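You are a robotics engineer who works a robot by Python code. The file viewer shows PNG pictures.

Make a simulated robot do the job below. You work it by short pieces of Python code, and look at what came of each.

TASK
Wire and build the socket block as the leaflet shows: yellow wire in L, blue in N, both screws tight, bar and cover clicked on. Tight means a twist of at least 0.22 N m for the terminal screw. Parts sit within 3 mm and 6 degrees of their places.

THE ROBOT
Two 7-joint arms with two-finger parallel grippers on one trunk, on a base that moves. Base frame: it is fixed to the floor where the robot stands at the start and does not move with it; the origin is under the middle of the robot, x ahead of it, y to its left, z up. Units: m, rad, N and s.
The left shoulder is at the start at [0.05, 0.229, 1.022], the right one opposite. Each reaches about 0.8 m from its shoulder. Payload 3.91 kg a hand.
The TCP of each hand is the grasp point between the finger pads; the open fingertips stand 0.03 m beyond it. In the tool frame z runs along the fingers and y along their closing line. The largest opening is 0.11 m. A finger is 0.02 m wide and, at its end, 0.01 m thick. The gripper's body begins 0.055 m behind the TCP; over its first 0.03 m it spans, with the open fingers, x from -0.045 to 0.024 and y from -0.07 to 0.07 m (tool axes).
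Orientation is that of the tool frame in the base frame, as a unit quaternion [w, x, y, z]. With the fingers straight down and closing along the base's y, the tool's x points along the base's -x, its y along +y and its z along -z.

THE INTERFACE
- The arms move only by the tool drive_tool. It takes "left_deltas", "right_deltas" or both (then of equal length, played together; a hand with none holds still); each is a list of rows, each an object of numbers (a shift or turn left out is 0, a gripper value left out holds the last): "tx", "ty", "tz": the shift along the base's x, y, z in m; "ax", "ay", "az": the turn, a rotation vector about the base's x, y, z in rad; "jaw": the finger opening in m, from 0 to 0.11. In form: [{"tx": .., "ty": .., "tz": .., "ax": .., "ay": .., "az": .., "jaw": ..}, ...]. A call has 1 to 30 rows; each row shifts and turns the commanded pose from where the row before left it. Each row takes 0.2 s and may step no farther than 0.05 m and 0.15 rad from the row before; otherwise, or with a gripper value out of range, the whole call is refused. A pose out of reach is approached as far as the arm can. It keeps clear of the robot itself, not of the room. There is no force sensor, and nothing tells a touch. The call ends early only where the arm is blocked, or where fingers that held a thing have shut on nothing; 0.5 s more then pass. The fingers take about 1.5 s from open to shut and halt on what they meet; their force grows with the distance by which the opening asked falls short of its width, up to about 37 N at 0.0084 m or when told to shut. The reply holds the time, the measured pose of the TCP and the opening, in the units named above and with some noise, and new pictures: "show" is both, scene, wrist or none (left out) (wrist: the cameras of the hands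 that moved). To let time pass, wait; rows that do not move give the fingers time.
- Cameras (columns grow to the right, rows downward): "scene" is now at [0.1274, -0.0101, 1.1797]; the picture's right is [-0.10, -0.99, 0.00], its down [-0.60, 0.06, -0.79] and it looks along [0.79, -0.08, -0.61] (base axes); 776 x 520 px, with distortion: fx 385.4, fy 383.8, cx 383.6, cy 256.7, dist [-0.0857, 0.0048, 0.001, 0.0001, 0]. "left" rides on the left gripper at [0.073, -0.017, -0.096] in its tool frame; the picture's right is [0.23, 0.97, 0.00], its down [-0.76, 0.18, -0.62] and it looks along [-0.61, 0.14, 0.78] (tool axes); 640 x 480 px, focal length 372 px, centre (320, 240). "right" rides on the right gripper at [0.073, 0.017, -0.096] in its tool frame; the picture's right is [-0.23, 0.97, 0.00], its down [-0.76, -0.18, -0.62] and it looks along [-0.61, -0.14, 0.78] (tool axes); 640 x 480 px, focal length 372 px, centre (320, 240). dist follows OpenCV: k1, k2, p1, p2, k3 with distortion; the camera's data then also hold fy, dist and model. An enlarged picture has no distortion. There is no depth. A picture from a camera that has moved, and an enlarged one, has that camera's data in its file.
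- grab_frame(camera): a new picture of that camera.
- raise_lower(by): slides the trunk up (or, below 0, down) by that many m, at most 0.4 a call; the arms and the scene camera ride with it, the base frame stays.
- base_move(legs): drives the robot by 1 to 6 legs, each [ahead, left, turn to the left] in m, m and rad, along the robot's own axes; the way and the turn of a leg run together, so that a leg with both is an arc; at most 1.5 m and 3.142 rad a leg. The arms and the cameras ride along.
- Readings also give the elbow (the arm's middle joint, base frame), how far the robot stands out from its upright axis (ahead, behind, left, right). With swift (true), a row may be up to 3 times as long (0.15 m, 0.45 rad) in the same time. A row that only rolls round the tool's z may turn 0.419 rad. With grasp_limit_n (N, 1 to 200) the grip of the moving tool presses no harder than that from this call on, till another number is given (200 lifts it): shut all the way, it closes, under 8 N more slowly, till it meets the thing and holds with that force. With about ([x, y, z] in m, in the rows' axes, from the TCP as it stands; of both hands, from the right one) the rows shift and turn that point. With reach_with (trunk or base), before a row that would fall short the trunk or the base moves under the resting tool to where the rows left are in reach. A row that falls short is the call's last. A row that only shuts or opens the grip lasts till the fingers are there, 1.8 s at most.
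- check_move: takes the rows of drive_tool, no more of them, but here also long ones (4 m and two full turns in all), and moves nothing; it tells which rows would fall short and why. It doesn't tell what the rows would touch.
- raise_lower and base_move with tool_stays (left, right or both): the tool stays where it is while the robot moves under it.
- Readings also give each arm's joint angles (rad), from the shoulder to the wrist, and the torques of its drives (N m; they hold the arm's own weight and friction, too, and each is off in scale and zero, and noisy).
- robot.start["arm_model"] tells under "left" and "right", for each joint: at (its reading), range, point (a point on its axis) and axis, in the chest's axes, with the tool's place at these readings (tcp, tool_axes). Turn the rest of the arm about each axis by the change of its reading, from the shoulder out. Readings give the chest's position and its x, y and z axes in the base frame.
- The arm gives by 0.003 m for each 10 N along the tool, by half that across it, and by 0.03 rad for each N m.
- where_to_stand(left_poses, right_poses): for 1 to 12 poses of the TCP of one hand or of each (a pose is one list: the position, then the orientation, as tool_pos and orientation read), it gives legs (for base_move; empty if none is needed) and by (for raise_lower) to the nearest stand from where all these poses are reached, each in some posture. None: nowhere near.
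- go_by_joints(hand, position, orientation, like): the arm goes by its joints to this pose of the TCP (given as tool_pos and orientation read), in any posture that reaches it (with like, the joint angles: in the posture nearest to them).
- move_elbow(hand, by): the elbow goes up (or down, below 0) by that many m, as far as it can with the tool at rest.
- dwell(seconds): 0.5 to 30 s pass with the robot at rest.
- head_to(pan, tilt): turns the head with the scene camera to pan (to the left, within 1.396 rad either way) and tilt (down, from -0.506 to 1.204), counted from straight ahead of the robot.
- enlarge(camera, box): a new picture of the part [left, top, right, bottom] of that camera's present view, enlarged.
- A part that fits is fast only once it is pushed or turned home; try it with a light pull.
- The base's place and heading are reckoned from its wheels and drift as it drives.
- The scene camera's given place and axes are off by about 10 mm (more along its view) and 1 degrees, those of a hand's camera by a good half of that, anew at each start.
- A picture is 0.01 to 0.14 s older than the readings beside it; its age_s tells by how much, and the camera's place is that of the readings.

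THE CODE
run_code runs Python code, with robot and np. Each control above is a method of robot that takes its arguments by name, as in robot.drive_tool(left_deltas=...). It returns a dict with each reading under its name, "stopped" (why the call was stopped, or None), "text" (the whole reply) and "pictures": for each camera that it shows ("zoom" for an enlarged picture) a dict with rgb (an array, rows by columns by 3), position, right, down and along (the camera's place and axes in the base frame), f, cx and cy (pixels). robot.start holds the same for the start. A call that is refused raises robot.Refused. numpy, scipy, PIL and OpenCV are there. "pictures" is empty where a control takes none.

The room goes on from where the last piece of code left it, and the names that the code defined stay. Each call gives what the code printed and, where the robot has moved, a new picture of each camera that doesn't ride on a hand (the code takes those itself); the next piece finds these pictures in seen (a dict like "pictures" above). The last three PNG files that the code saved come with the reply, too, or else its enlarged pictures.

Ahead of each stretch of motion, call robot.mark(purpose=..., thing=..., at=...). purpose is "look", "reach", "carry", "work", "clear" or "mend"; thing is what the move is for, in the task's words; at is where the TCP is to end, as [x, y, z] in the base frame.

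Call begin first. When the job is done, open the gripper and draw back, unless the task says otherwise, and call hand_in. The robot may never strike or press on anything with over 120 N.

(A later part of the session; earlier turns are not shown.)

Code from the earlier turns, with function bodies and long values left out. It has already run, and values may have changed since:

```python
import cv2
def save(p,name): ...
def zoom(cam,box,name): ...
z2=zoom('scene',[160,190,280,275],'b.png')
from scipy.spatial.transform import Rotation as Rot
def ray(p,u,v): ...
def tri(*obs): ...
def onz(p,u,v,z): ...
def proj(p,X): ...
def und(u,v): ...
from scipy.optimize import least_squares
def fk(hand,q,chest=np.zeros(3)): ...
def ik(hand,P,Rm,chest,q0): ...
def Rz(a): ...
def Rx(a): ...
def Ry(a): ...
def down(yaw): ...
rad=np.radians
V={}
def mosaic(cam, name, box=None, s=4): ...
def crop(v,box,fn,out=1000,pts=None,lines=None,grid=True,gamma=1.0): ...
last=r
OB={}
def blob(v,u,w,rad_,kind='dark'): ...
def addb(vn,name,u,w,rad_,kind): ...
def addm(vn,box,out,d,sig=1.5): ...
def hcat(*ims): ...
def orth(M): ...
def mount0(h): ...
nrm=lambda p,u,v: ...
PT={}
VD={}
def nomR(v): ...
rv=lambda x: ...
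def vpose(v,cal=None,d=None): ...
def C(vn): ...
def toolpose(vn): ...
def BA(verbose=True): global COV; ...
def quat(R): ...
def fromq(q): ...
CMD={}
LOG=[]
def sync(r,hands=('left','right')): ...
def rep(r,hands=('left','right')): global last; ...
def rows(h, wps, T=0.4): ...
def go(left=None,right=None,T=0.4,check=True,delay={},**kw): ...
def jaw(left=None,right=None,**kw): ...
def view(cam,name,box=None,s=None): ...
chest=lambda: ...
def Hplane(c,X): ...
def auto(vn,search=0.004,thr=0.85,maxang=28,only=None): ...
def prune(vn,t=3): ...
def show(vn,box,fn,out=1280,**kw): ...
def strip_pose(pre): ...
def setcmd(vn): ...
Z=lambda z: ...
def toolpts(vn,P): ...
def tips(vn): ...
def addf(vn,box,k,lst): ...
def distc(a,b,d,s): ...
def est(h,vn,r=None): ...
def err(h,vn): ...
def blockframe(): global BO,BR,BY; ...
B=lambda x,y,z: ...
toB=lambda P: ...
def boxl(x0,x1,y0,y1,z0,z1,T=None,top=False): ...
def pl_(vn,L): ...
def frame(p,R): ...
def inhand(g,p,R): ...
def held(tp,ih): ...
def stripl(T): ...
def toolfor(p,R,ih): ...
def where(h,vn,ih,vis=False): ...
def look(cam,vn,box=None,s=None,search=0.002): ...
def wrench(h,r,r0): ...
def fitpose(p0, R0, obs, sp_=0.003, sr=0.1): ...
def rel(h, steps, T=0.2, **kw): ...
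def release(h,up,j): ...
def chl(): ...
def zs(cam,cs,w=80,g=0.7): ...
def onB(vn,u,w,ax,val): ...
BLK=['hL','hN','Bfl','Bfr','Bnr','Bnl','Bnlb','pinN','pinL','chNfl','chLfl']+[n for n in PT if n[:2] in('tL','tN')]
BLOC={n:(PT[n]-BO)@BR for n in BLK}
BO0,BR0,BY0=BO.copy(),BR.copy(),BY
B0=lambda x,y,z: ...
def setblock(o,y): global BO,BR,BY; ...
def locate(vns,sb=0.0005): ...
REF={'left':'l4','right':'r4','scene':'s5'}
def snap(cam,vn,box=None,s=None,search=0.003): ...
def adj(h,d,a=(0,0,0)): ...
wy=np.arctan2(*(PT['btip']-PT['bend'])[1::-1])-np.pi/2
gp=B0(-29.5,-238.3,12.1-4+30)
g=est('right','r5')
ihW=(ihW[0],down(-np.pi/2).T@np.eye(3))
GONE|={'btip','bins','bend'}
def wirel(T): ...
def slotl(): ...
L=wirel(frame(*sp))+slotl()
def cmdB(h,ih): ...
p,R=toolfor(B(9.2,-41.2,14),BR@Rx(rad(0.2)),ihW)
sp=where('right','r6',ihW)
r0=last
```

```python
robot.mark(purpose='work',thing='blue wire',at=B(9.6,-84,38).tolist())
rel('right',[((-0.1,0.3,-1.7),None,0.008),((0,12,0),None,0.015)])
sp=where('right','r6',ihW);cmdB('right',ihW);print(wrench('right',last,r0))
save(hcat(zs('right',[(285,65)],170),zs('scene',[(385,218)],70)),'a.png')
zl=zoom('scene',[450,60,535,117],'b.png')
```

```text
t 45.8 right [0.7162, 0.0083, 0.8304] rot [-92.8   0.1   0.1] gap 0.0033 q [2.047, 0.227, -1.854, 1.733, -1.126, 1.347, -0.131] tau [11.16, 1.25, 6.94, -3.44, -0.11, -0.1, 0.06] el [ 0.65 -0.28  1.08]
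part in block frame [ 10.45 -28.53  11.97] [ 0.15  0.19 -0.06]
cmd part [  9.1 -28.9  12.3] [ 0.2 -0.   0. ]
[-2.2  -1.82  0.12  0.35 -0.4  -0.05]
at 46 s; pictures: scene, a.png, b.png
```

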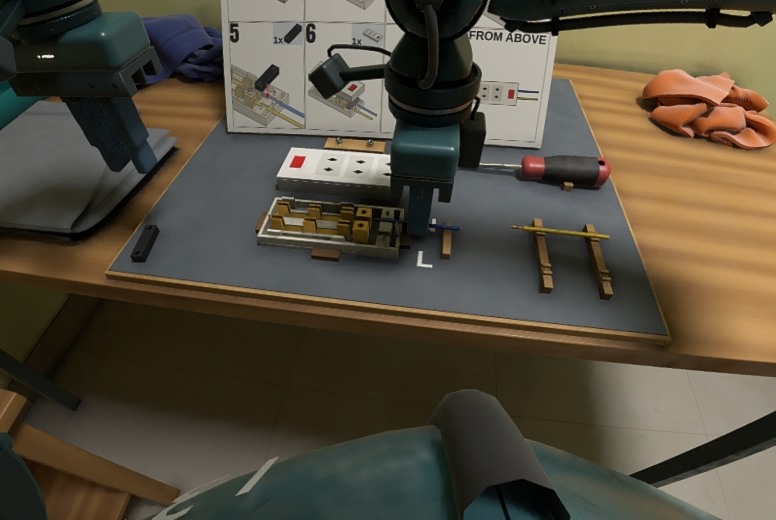

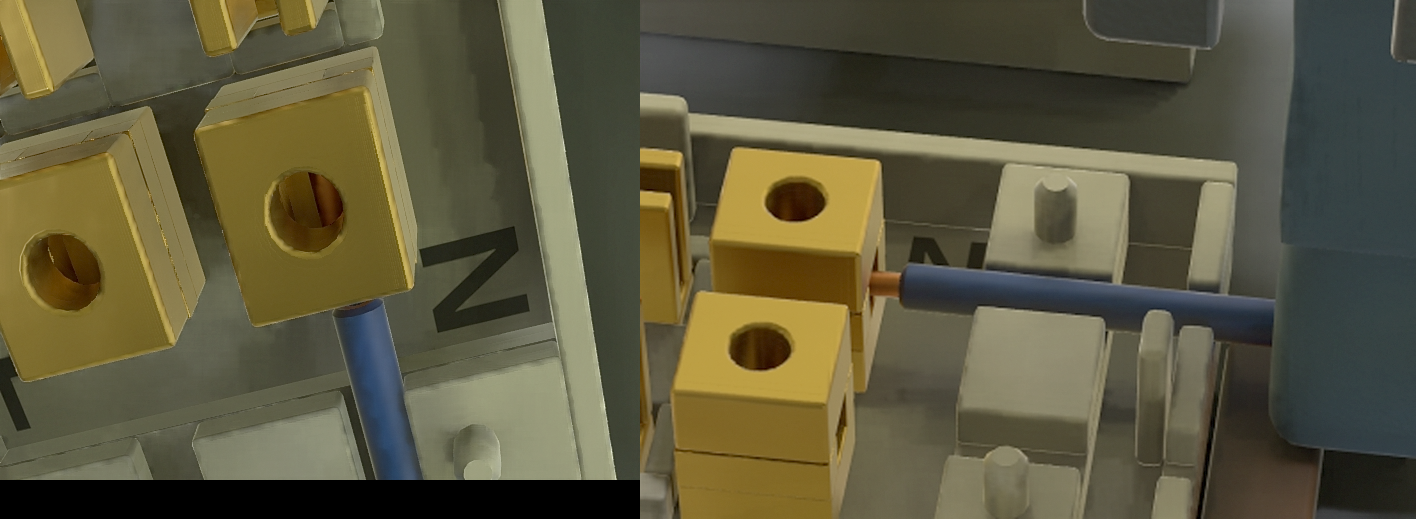

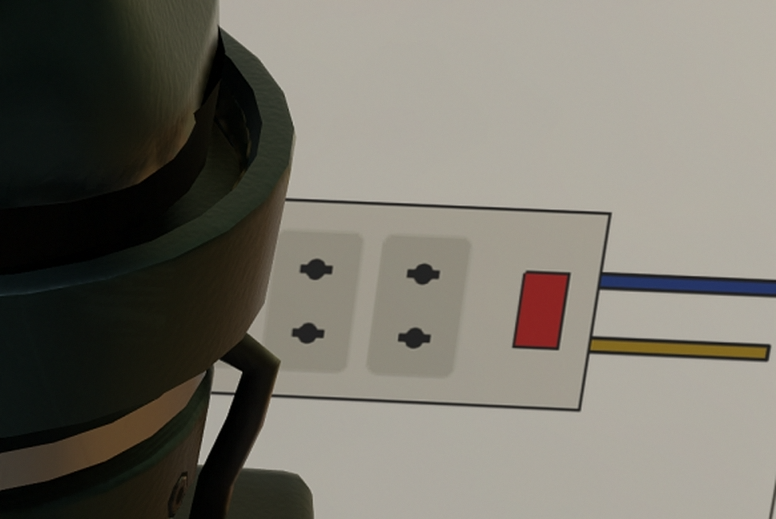

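```python
rel('right',[((-0.5,3.0,0.1),None,0.01)])
sp=where('right','r6',ihW);cmdB('right',ihW);print(wrench('right',last,r0))
save(hcat(zs('right',[(285,65)],170),zs('scene',[(385,218)],70)),'a.png')
```

```text
t 46.6 right [0.7166, 0.0102, 0.8311] rot [-92.8   0.1   0.1] gap 0.0033 q [2.046, 0.218, -1.854, 1.728, -1.126, 1.347, -0.127] tau [10.33, 0.4, 6.56, -3.11, 0.04, -0.19, 0.12] el [ 0.65 -0.28  1.08]
part in block frame [  9.96 -26.14  11.26] [ 0.02  0.17 -0.08]
cmd part [  8.6 -25.9  12.4] [ 0.2 -0.   0. ]
[-2.05 -3.84  2.26  0.62 -0.49  0.01]
at 47 s; pictures: scene, a.png
```

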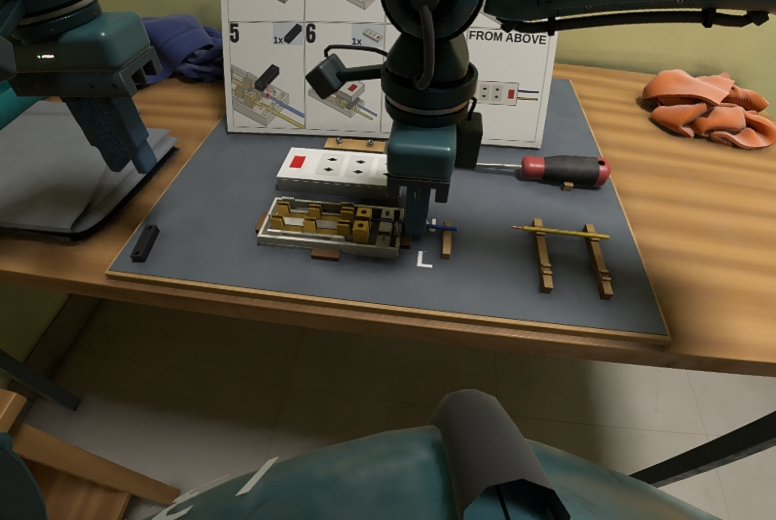

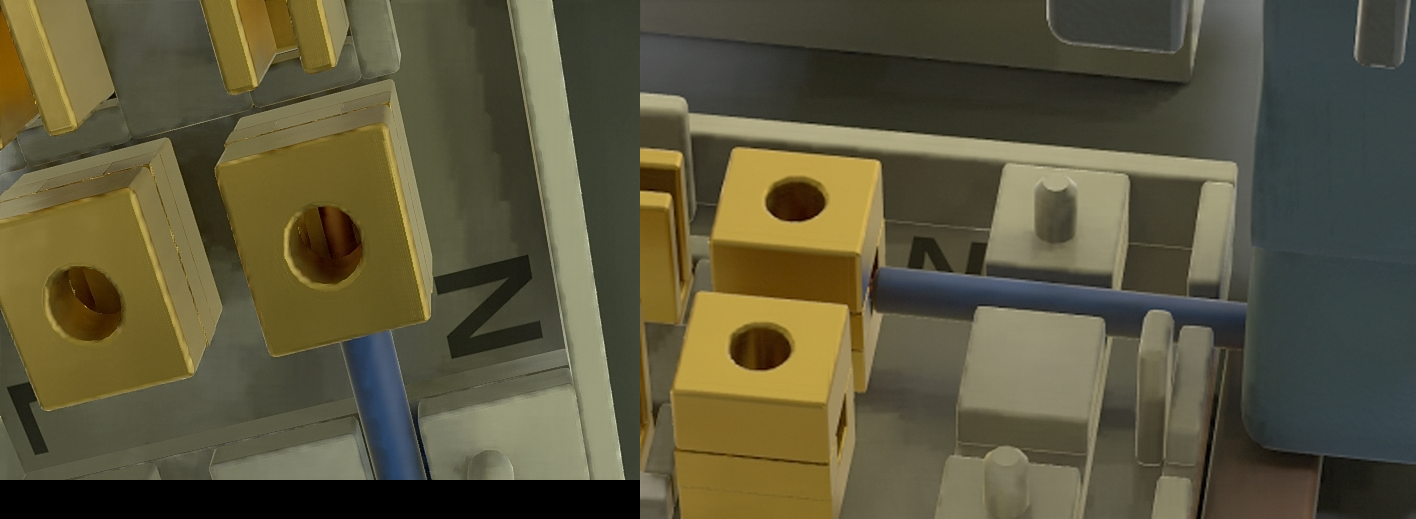

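```python
robot.mark(purpose='clear',thing='blue wire',at=(CMD['right'][0]+Z(0.03)).tolist())
jaw(right=0.012)
adj('right',(0.9,0.2,-0.3))
wy2=np.arctan2(*(PT['ytip']-PT['yend'])[1::-1])-np.pi/2
gp=B0(20.6,-238.0,12.1-4+30)
robot.mark(purpose='reach',thing='yellow wire',at=gp.tolist())
go(right=[(CMD['right'][0]+Z(0.028),None,None,0.07),(gp+Z(0.028),down(wy2-np.pi/2),None,0.16),(gp,None,None,0.04)])
err('right','r5')
save(hcat(zs('right',[(320,130)],340),zs('scene',[(410,218)],130)),'a.png')
```

```text
t 47.4 right [0.7147, 0.0113, 0.8295] rot [-92.8   0.1  -0.1] gap 0.0124 q [2.046, 0.216, -1.854, 1.728, -1.127, 1.347, -0.127] tau [11.04, 1.96, 6.59, -3.35, -0.14, -0.04, 0.07] el [ 0.65 -0.28  1.08]
t 50.4 right [0.7173, -0.145, 0.8307] rot [-92.8   0.2  -0.1] gap 0.0124 q [2.103, 0.7, -1.937, 1.995, -1.203, 1.408, -0.332] tau [9.88, -0.81, 6.74, -2.53, -0.16, -0.13, 0.09] el [ 0.59 -0.41  1.06]
right est [ 0.7174 -0.1452  0.8303] minus cmd [-1.  -0.8  1.2] [-0.02  0.15  0.22]
at 50 s; pictures: scene, a.png
```

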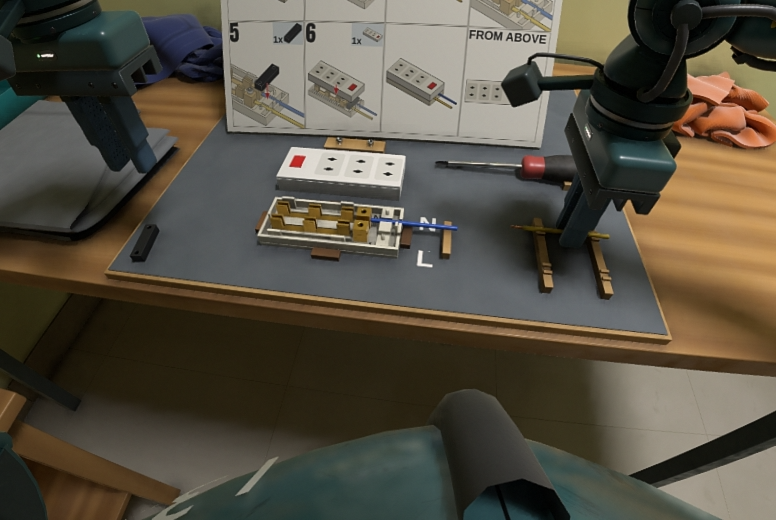

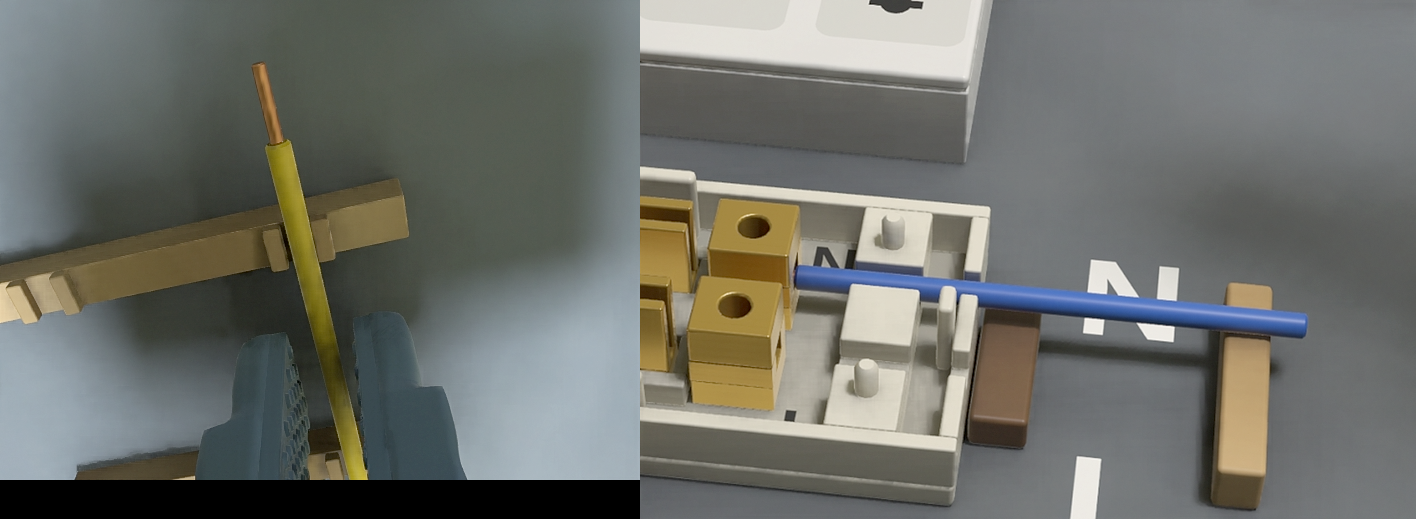

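```python
release('right',-0.001,0.0)
g=est('right','r5');ihW=inhand(g,B0(20.6,-180.3,12.1),Rz(wy2));print(ihW[0]);ihW[0][1]=0;ihW[0][2]+=0.0004
ihW=(ihW[0],down(-np.pi/2).T@np.eye(3))
GONE|={'ytip','yins','yend'}
assert 0.001<last['right_finger_gap']<0.006
p,R=toolfor(B(-9.4,-41.8,22),BR,ihW)
robot.mark(purpose='carry',thing='yellow wire',at=B(-9.4,-84,38).tolist())
go(right=[(CMD['right'][0]+Z(0.022),None,None,0.07),(p+Z(0.011),R,None,0.15),(p,None,None,0.02)])
snap('right','r7',[0,0,640,240]);snap('scene','s7',[330,170,570,342]);locate(['r7','s7'],0.0005)
sp=where('right','r7',ihW,True);cmdB('right',ihW)
L=wirel(frame(*sp))+slotl()
show('r7',[700,0,2100,800],'a.png',1200,lines=pl_('r7',L),gamma=0.7);show('s7',[2330,1480,3230,1830],'b.png',1800,lines=pl_('s7',L),gamma=0.7)
```

```text
t 51.1 right [0.7179, -0.144, 0.8281] rot [-92.8   0.2  -0.1] gap 0.0037 q [2.1, 0.698, -1.939, 1.991, -1.204, 1.407, -0.333] tau [9.94, -1.38, 6.93, -2.88, -0.11, -0.07, 0.07] el [ 0.59 -0.41  1.06]
[0.0585 0.0003 0.0259]
t 53.6 right [0.6962, -0.0041, 0.8398] rot [-92.8   0.2  -0.1] gap 0.0033 q [2.077, 0.276, -1.836, 1.829, -1.115, 1.353, -0.086] tau [10.8, 0.88, 6.78, -3.13, -0.15, -0.1, 0.08] el [ 0.64 -0.29  1.09]
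r7 corr [ 1.9  0.3 -0.6  0.4 -0.6 -0. ] {'Bfr': 0.6, 'Bnr': 1.6}
s7 corr [ 0.2 -0.   0.4 -0.4 -0.4  0.3] {'hL': 0.2, 'hN': 0.0, 'Bfr': 0.4, 'Bnr': 1.1, 'pinN': 2.0, 'pinL': 0.1, 'tLfr': 0.7, 'K1fl': 1.0, 'K1fr': 0.2, 'Rfr': 0.6, 'K1nl': 1.2, 'K1nr': 0.8, 'Rnl': 1.7, 'Rnr': 1.3}
block shift [0.68 0.32 0.  ] 0.25
part in block frame [ -9.48 -41.41  20.58] [-0.06  0.28 -0.11]
cmd part [ -9.43 -41.61  22.  ] [ 0.    0.   -0.17]
at 54 s; pictures: scene, a.png, b.png
```

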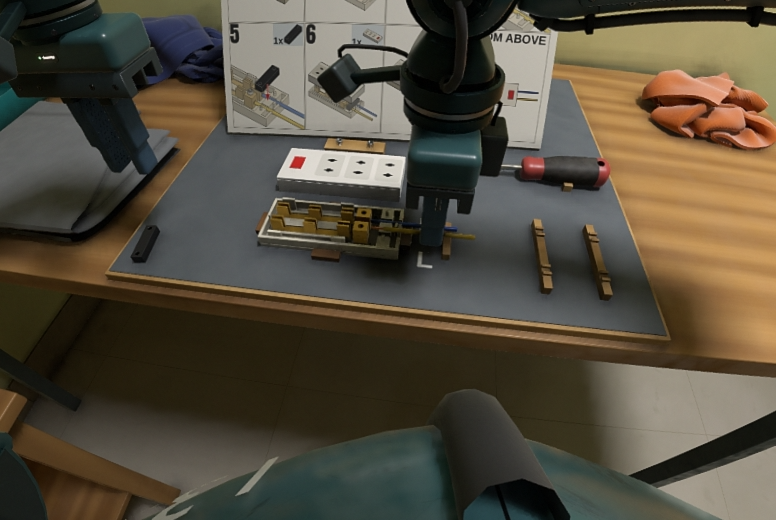

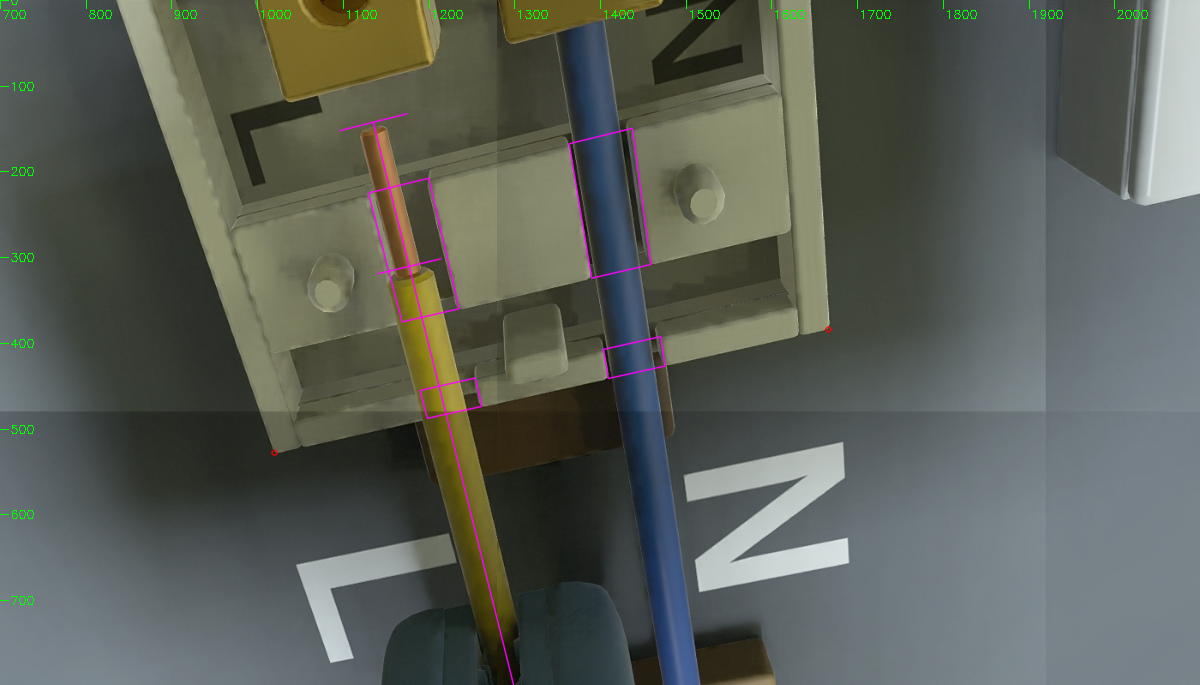

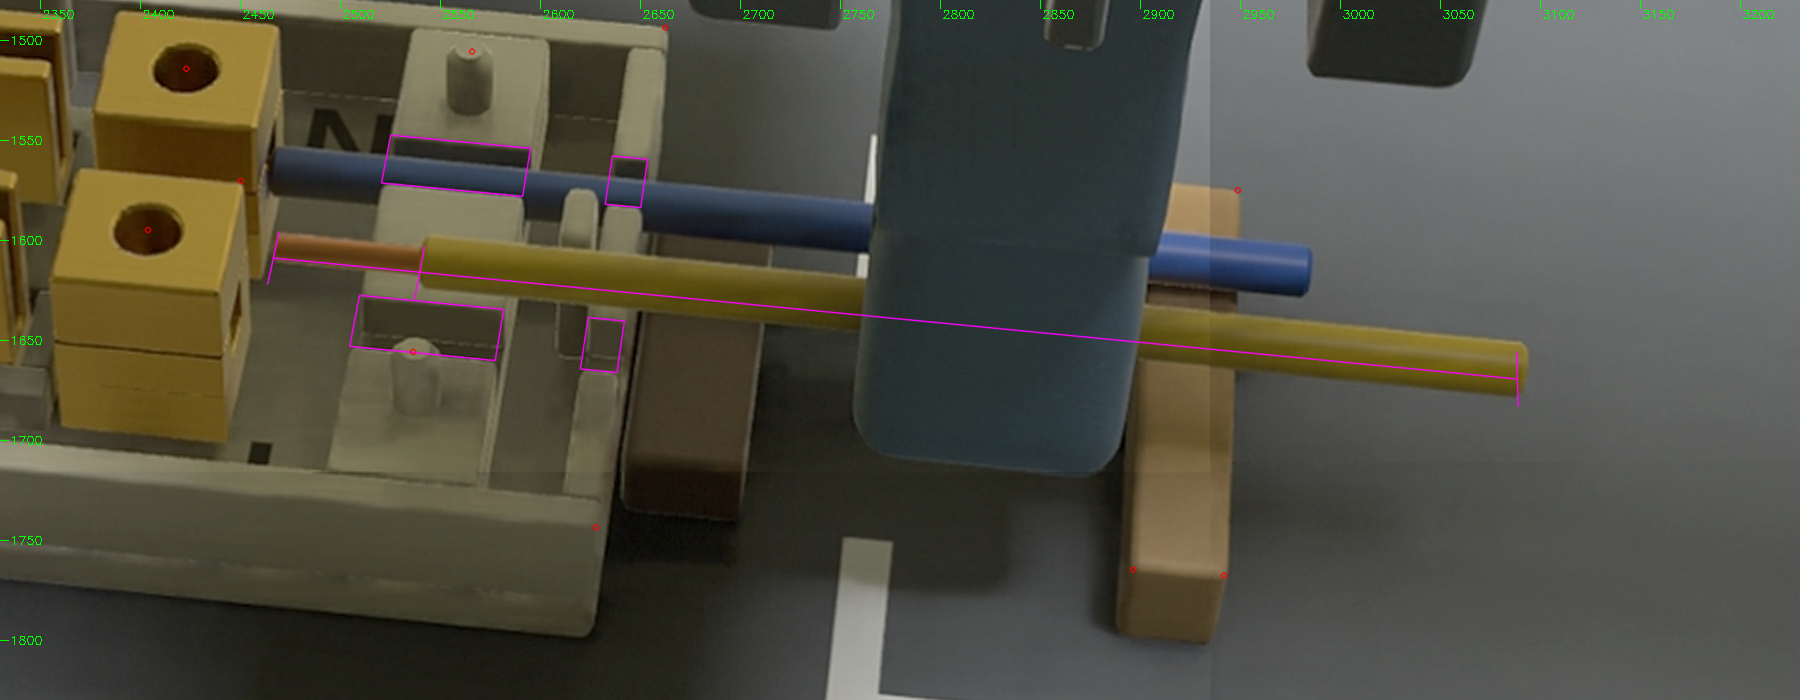

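```python
def addcorner(vn,n,u,w,z):
    g=cv2.cvtColor(V[vn]['rgb'][int(w)-30:int(w)+30,int(u)-30:int(u)+30],cv2.COLOR_RGB2GRAY)
    c=cv2.cornerSubPix(g,np.array([[[30+u%1-.5,30+w%1-.5]]],np.float32),(5,5),(-1,-1),(3,30,0.01))[0,0]
    u,w=int(u)-30+c[0]+.5,int(w)-30+c[1]+.5;OB[vn][n]=(float(u),float(w),1.0);PT[n]=onz(C(vn),u,w,z)
for n,(u,w) in dict(N1=(873,182),N2=(1053,198),N3=(1042,349),N4=(856,331),L1=(844,581),L2=(894,586)).items(): addcorner('s1',n,2330+u/2,1450+w/2,PT['N'][2])
auto('r7',0.002,maxang=60,only=['N1','N2','N3','N4','L1','L2']);auto('s7',0.002);locate(['r7','s7'],0.0003)
sp=where('right','r7',ihW,True)
tp=tri((C('r7'),700+374*7/6,129*7/6),(C('s7'),2330+278/2,1480+247/2))[0];print(toB(tp))
ihW=(inhand(toolpose('r7'),tp,BR)[0],ihW[1]);REF['right']='r7';REF['scene']='s7'
p,R=toolfor(B(-9.6,-41.5,13.0),BR,ihW)
go(right=[(p,R,None,0.015)],T=0.2);sp=where('right','r7',ihW);cmdB('right',ihW);r0=last
save(hcat(zs('right',[(305,65)],170),zs('scene',[(385,228)],70)),'a.png')
```

```text
r7 corr [-0.1 -0.  -0.2 -0.1 -0.  -0.7] {'Bfr': 0.4, 'Bnr': 1.5, 'N1': 0.2, 'N2': 0.9, 'N3': 1.2, 'N4': 1.1, 'L1': 1.5, 'L2': 0.5}
s7 corr [-0.   0.   0.1 -0.2  0.3  0.2] {'hL': 0.1, 'hN': 0.1, 'Bfr': 0.6, 'Bnr': 0.9, 'pinN': 2.1, 'pinL': 0.2, 'tLfr': 0.8, 'K1fl': 0.9, 'K1fr': 0.3, 'Rfr': 0.4, 'K1nl': 1.2, 'K1nr': 0.7, 'Rnl': 1.7, 'Rnr': 1.4, 'L1': 0.8, 'L2': 0.5}
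block shift [0.61 0.35 0.  ] 0.24
part in block frame [ -9.51 -41.48  20.37] [-0.07  0.28 -0.13]
[ -9.41 -41.78  21.85]
t 54.8 right [0.6956, -0.0053, 0.8309] rot [-92.8   0.2  -0.1] gap 0.0033 q [2.063, 0.276, -1.847, 1.838, -1.134, 1.337, -0.079] tau [10.31, 1.09, 6.79, -3.22, -0.15, -0.12, 0.13] el [ 0.64 -0.3   1.08]
part in block frame [ -9.16 -42.3   13.21] [-0.03  0.22 -0.13]
cmd part [ -9.6 -41.5  13. ] [0. 0. 0.]
at 55 s; pictures: scene, a.png
```

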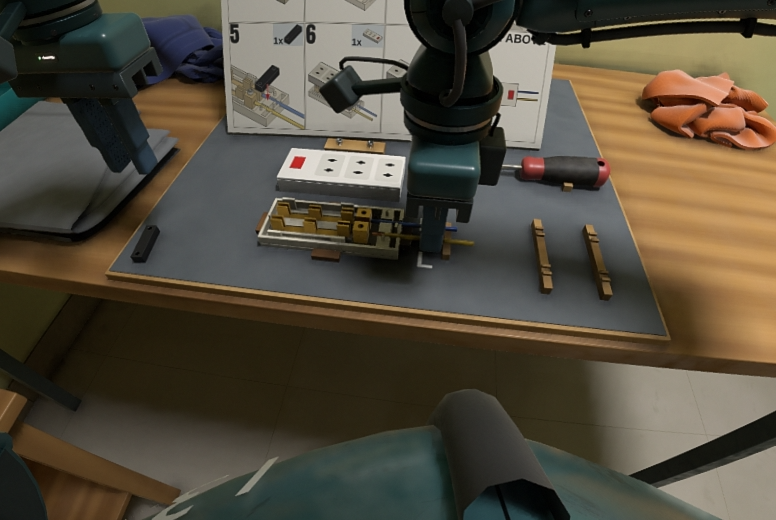

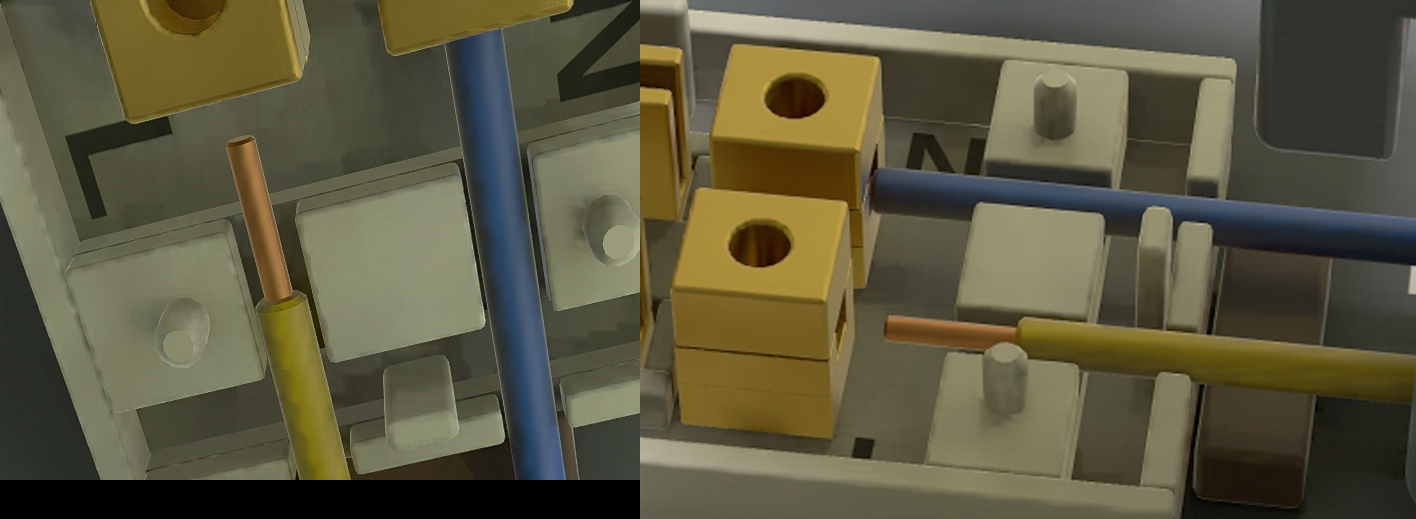

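```python
robot.mark(purpose='work',thing='yellow wire',at=B(-9.4,-84,38).tolist())
rel('right',[((-0.2,2,-0.25),None,0.012),((-0.1,13.4,0),None,0.013)])
sp=where('right','r7',ihW);cmdB('right',ihW);print(wrench('right',last,r0))
save(hcat(zs('right',[(305,65)],170),zs('scene',[(385,228)],70)),'a.png')
```

```text
t 56.3 right [0.6971, 0.0037, 0.8279] rot [-92.8   0.3  -0.9] gap 0.0033 q [2.058, 0.232, -1.843, 1.803, -1.133, 1.347, -0.066] tau [10.86, -1.98, 9.62, -4.16, 0.32, -2.28, 0.11] el [ 0.64 -0.28  1.08]
part in block frame [ -6.8  -32.43  11.26] [-0.79  0.   -0.33]
cmd part [ -9.9  -26.1   12.75] [0. 0. 0.]
[ -1.02 -13.3   -1.18   0.33  -0.42  -0.01]
at 56 s; pictures: scene, a.png
```

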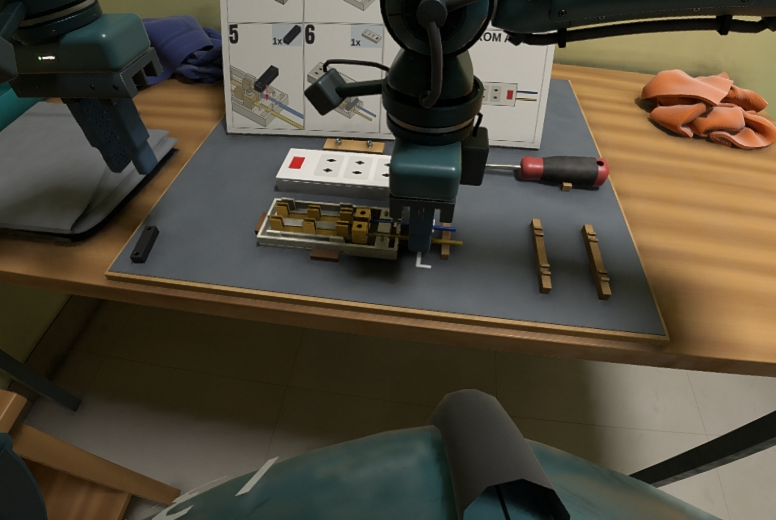

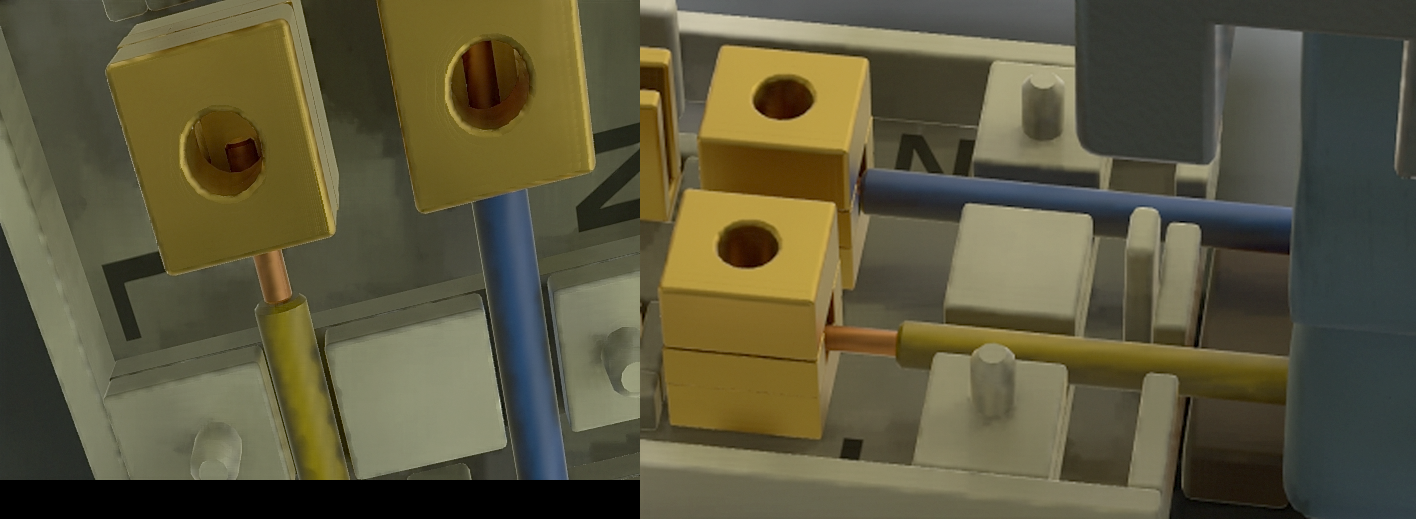

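```python
save(hcat(zs('right',[(320,160)],140,0.55),zs('scene',[(412,242)],50,0.55)),'a.png')
for n,(u,w,ax,val) in dict(b=(738,560,2,0),t=(741,513,0,-15)).items(): print(n,onB('s1',2330+u/2,1450+w/2,ax,val))
print(toB(est('right','r7')[0]))
```

```text
b [-14.   -80.68   0.  ]
t [-15.   -80.65   6.99]
[ -7.23 -90.32  36.86]
at 56 s; pictures: a.png
```

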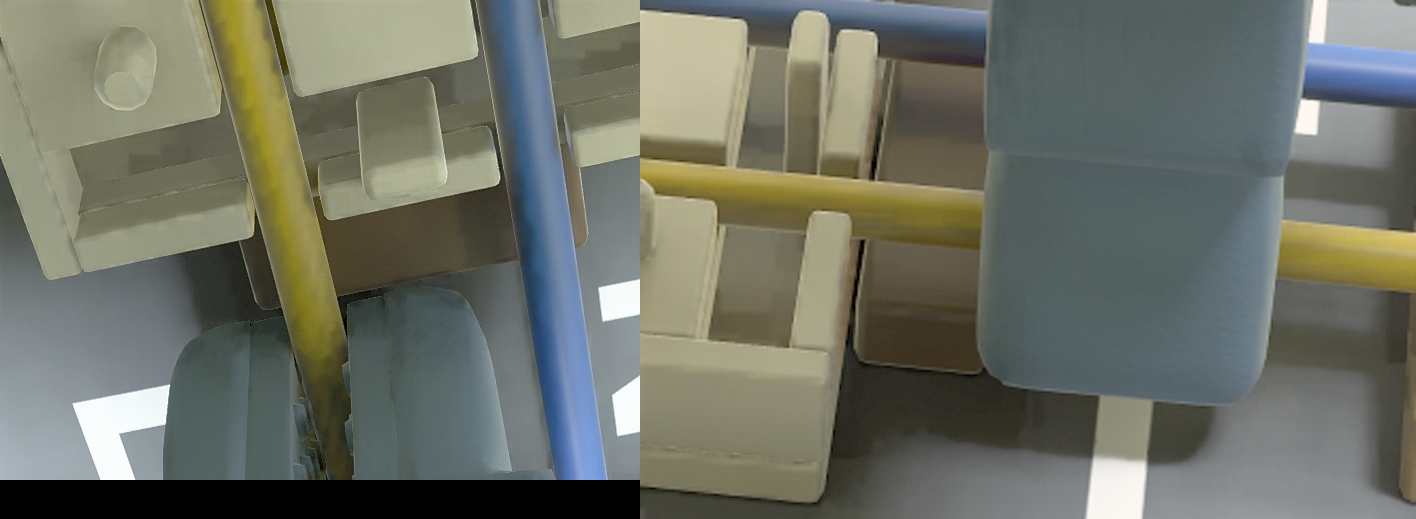

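```python
for r in LOG:
    if 44<r['t']<47 or r['t']>54: print(r['t'],toB(est('right','r7',r)[0]))
robot.mark(purpose='mend',thing='yellow wire',at=B(-9.4,-84,39).tolist())
rel('right',[((0,-6.8,0),None,0.03),((0,0,1.7),(-0.8,0,0),0.008),((0,6.6,0),None,0.011)])
sp=where('right','r7',ihW);cmdB('right',ihW);print(wrench('right',last,r0))
save(hcat(zs('right',[(305,65)],170),zs('scene',[(385,228)],70)),'a.png')
```

```text
44.2 [ 11.6 -97.9  39.2]
45.8 [ 12.18 -85.8   37.05]
46.6 [ 11.66 -83.36  36.47]
54.8 [  -9.29 -100.53   38.05]
56.3 [ -7.23 -90.32  36.86]
t 57.9 right [0.6942, 0.0101, 0.8302] rot [-92.8   0.1  -0.9] gap 0.0033 q [2.073, 0.216, -1.854, 1.798, -1.115, 1.335, -0.066] tau [10.7, 1.18, 6.86, -3.58, -0.06, 0.02, 0.05] el [ 0.64 -0.27  1.09]
part in block frame [ -9.73 -27.75  11.66] [-0.85  0.12 -0.31]
cmd part [ -9.9  -26.65  13.64] [-0.8  0.   0. ]
[-1.25 -0.51 -1.42  0.22 -0.36 -0.07]
at 58 s; pictures: scene, a.png
```

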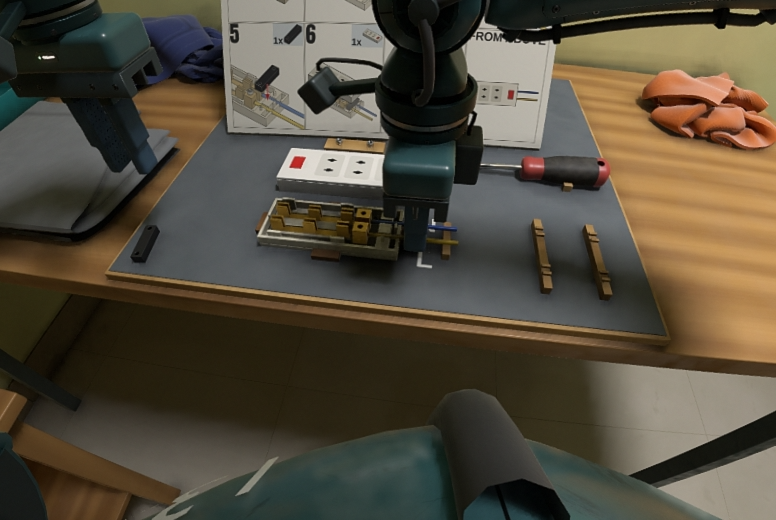

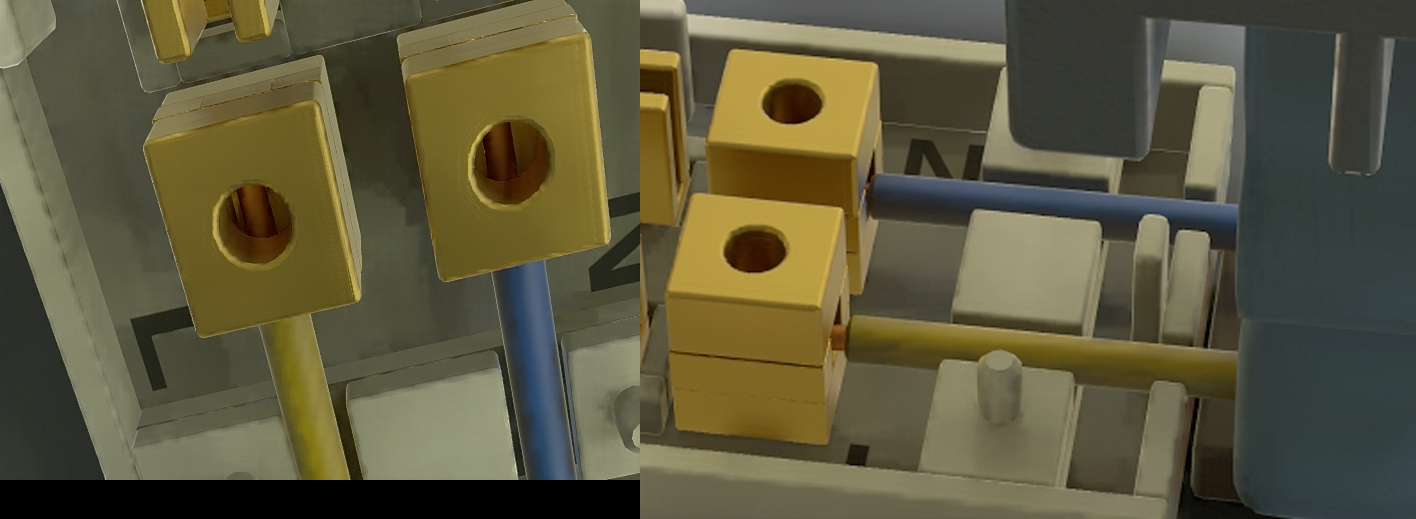

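```python
robot.mark(purpose='work',thing='yellow wire',at=B(-9.4,-84,39).tolist())
rel('right',[((0,1.3,0),None,0.007)])
sp=where('right','r7',ihW)
robot.mark(purpose='clear',thing='yellow wire',at=(CMD['right'][0]+Z(0.03)).tolist())
jaw(right=0.009)
save(hcat(zs('right',[(320,120)],320),zs('scene',[(385,228)],70)),'a.png')
crop('r0',[1100,560,2100,1360],'b.png',1250)
V['s0']['lowv']=None
save(cv2.resize(V['s0']['low'][0:220,330:600],None,fx=4,fy=4,interpolation=cv2.INTER_CUBIC),'c.png')
```

```text
t 58.5 right [0.695, 0.0104, 0.8309] rot [-92.8   0.1  -0.9] gap 0.0033 q [2.072, 0.213, -1.852, 1.794, -1.115, 1.335, -0.065] tau [10.7, 1.01, 6.86, -3.33, -0.03, -0.04, 0.1] el [ 0.64 -0.28  1.08]
part in block frame [ -9.38 -26.27  12.17] [-0.74  0.09 -0.36]
t 59.2 right [0.6949, 0.0106, 0.8309] rot [-92.8   0.   -1.1] gap 0.0086 q [2.073, 0.208, -1.854, 1.792, -1.115, 1.339, -0.065] tau [10.5, 1.8, 7.03, -3.05, -0.12, -0.1, 0.03] el [ 0.64 -0.27  1.09]
at 59 s; pictures: scene, a.png, b.png, c.png
```

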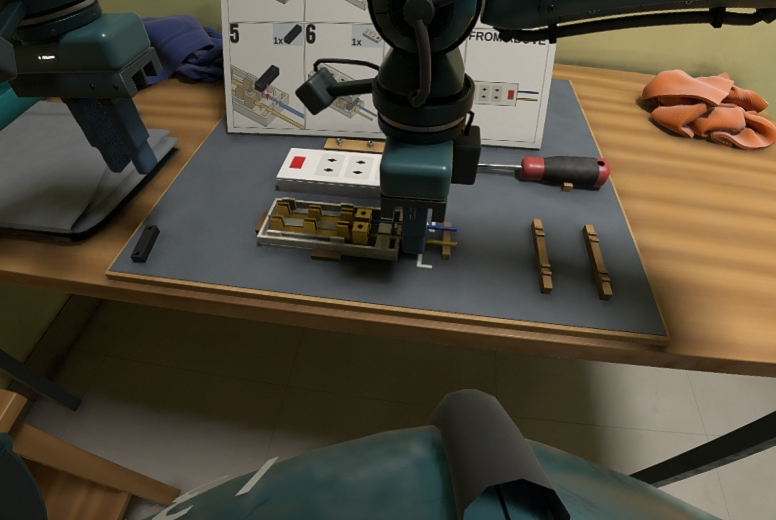

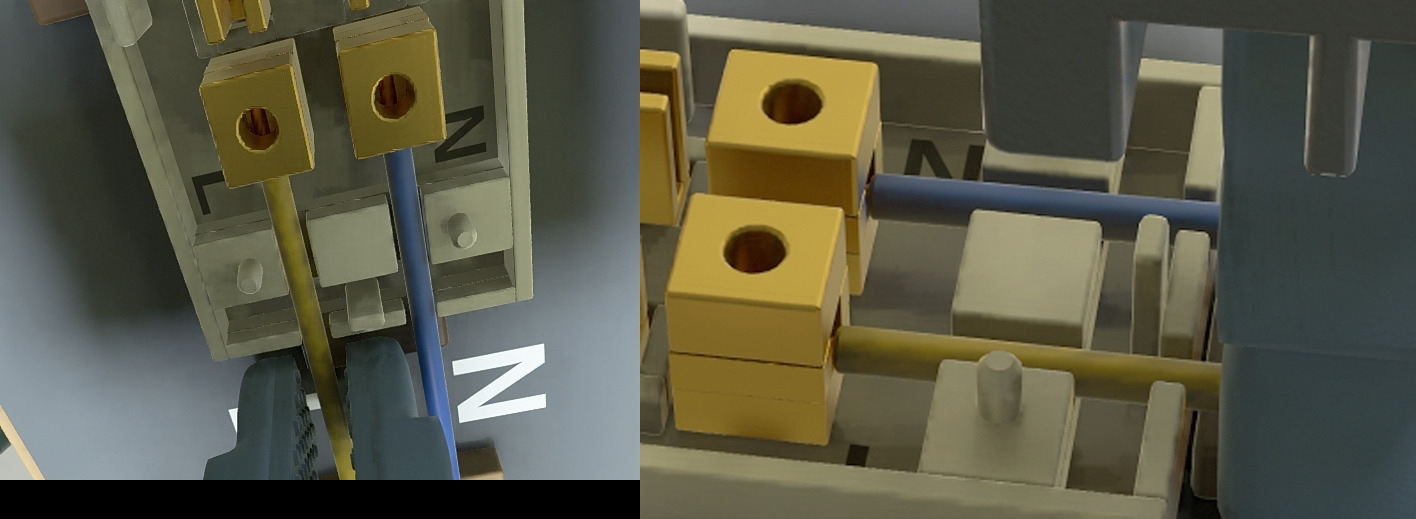

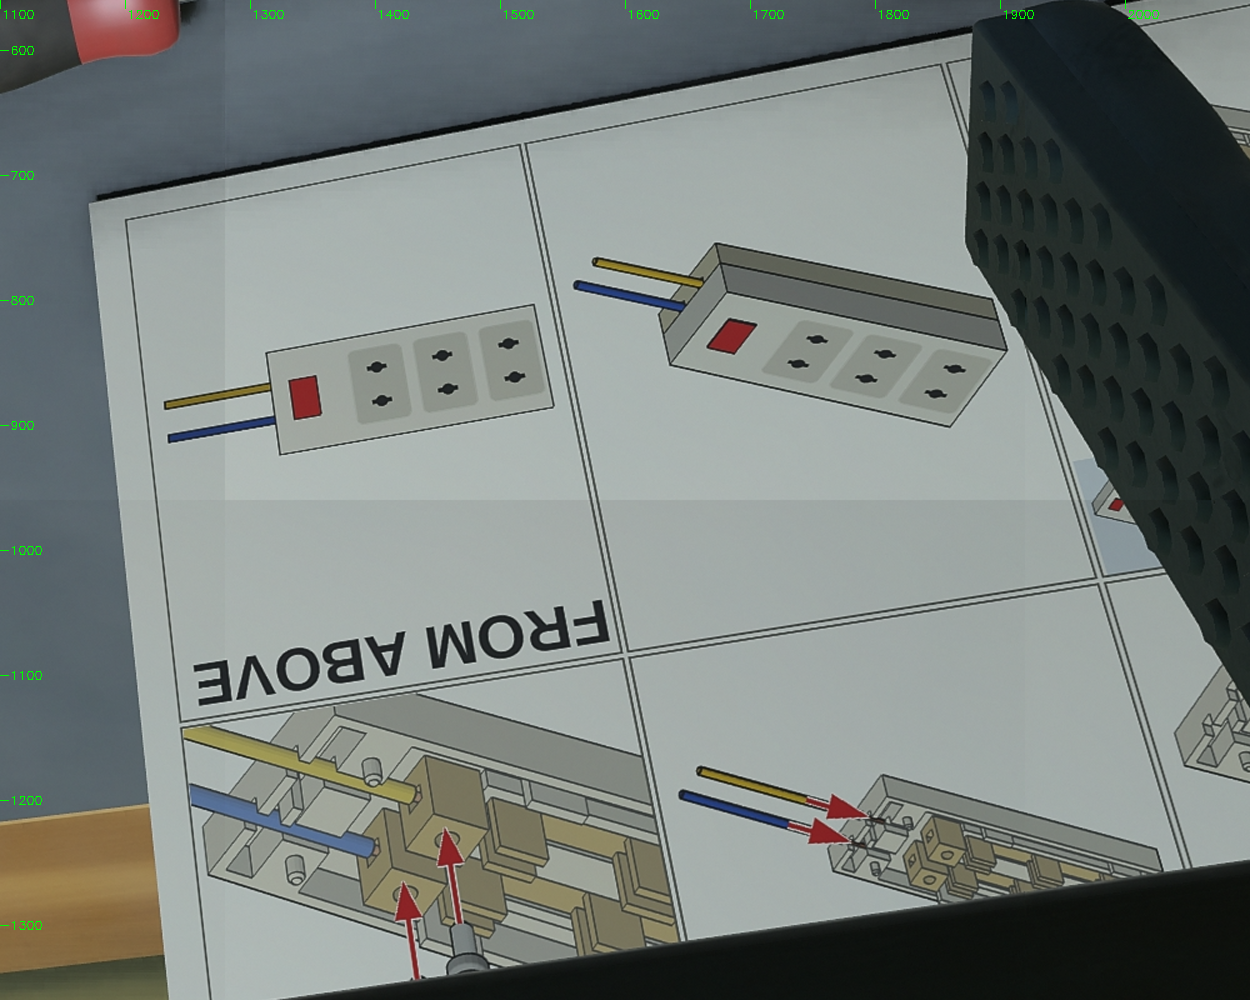

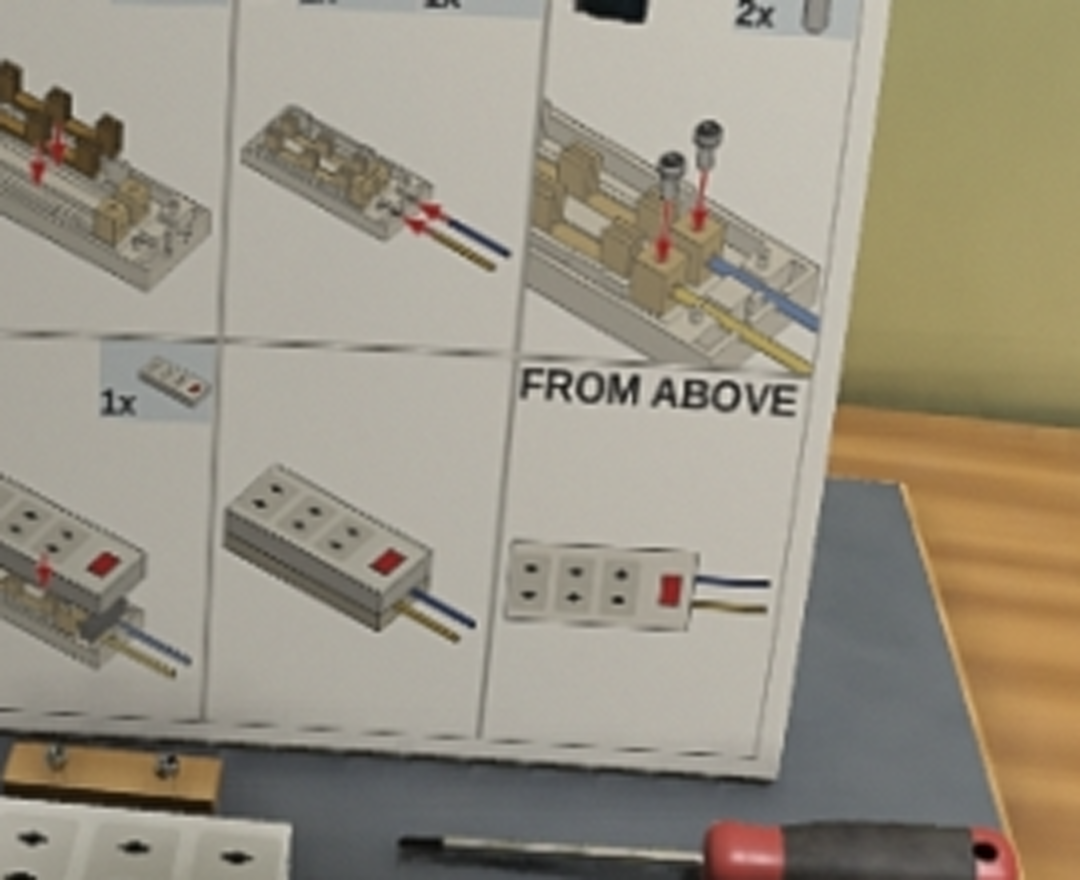

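```python
cs=C('s0');cs.update(f=385.4,fy=383.8,cx=383.6,cy=256.7)
LF=[]
for (a,b),(u,w) in (((777,776),(89,203)),((515,354),(626,654)),((222,339),(1100,580)),((669,590),(305,397))):
    x,e=tri((cs,*und(330+a/4,b/4)),(C('r0'),1100+u/1.25,560+w/1.25));print(x,toB(x),e);LF.append(x)
print(toB(PT['scL']),toB(PT['scR']),toB(PT['Hnl']),toB(PT['c1f']),PT['scL'],PT['scR'])
save(hcat(crop('s1',[2220,1030,2500,1130],None,1400)),'a.png')
save(hcat(crop('r0',[1860,460,2080,550],None,1400)),'b.png')
save(cv2.resize(z2['rgb'][0:10,0:10],None,fx=1,fy=1),'x.jpg')
```

```text
[ 0.8776 -0.1475  0.7977] [ 178.07 -234.19    6.75] [0.0002, 0.0002]
[ 0.9476 -0.0389  0.9165] [ 243.1  -122.47  125.57] [0.0004, 0.0004]
[0.9476 0.0608 0.9171] [238.5  -22.84 126.13] [0.0001, 0.0001]
[ 0.9108 -0.1005  0.8511] [ 209.16 -185.7    60.1 ] [0.0004, 0.0004]
[144.78  24.09  15.09] [144.44 -16.17  15.6 ] [133.84  41.78   9.5 ] [94.17 20.8  20.99] [0.8561 0.112  0.806 ] [0.854  0.0718 0.8066]
at 59 s; pictures: a.png, b.png
```

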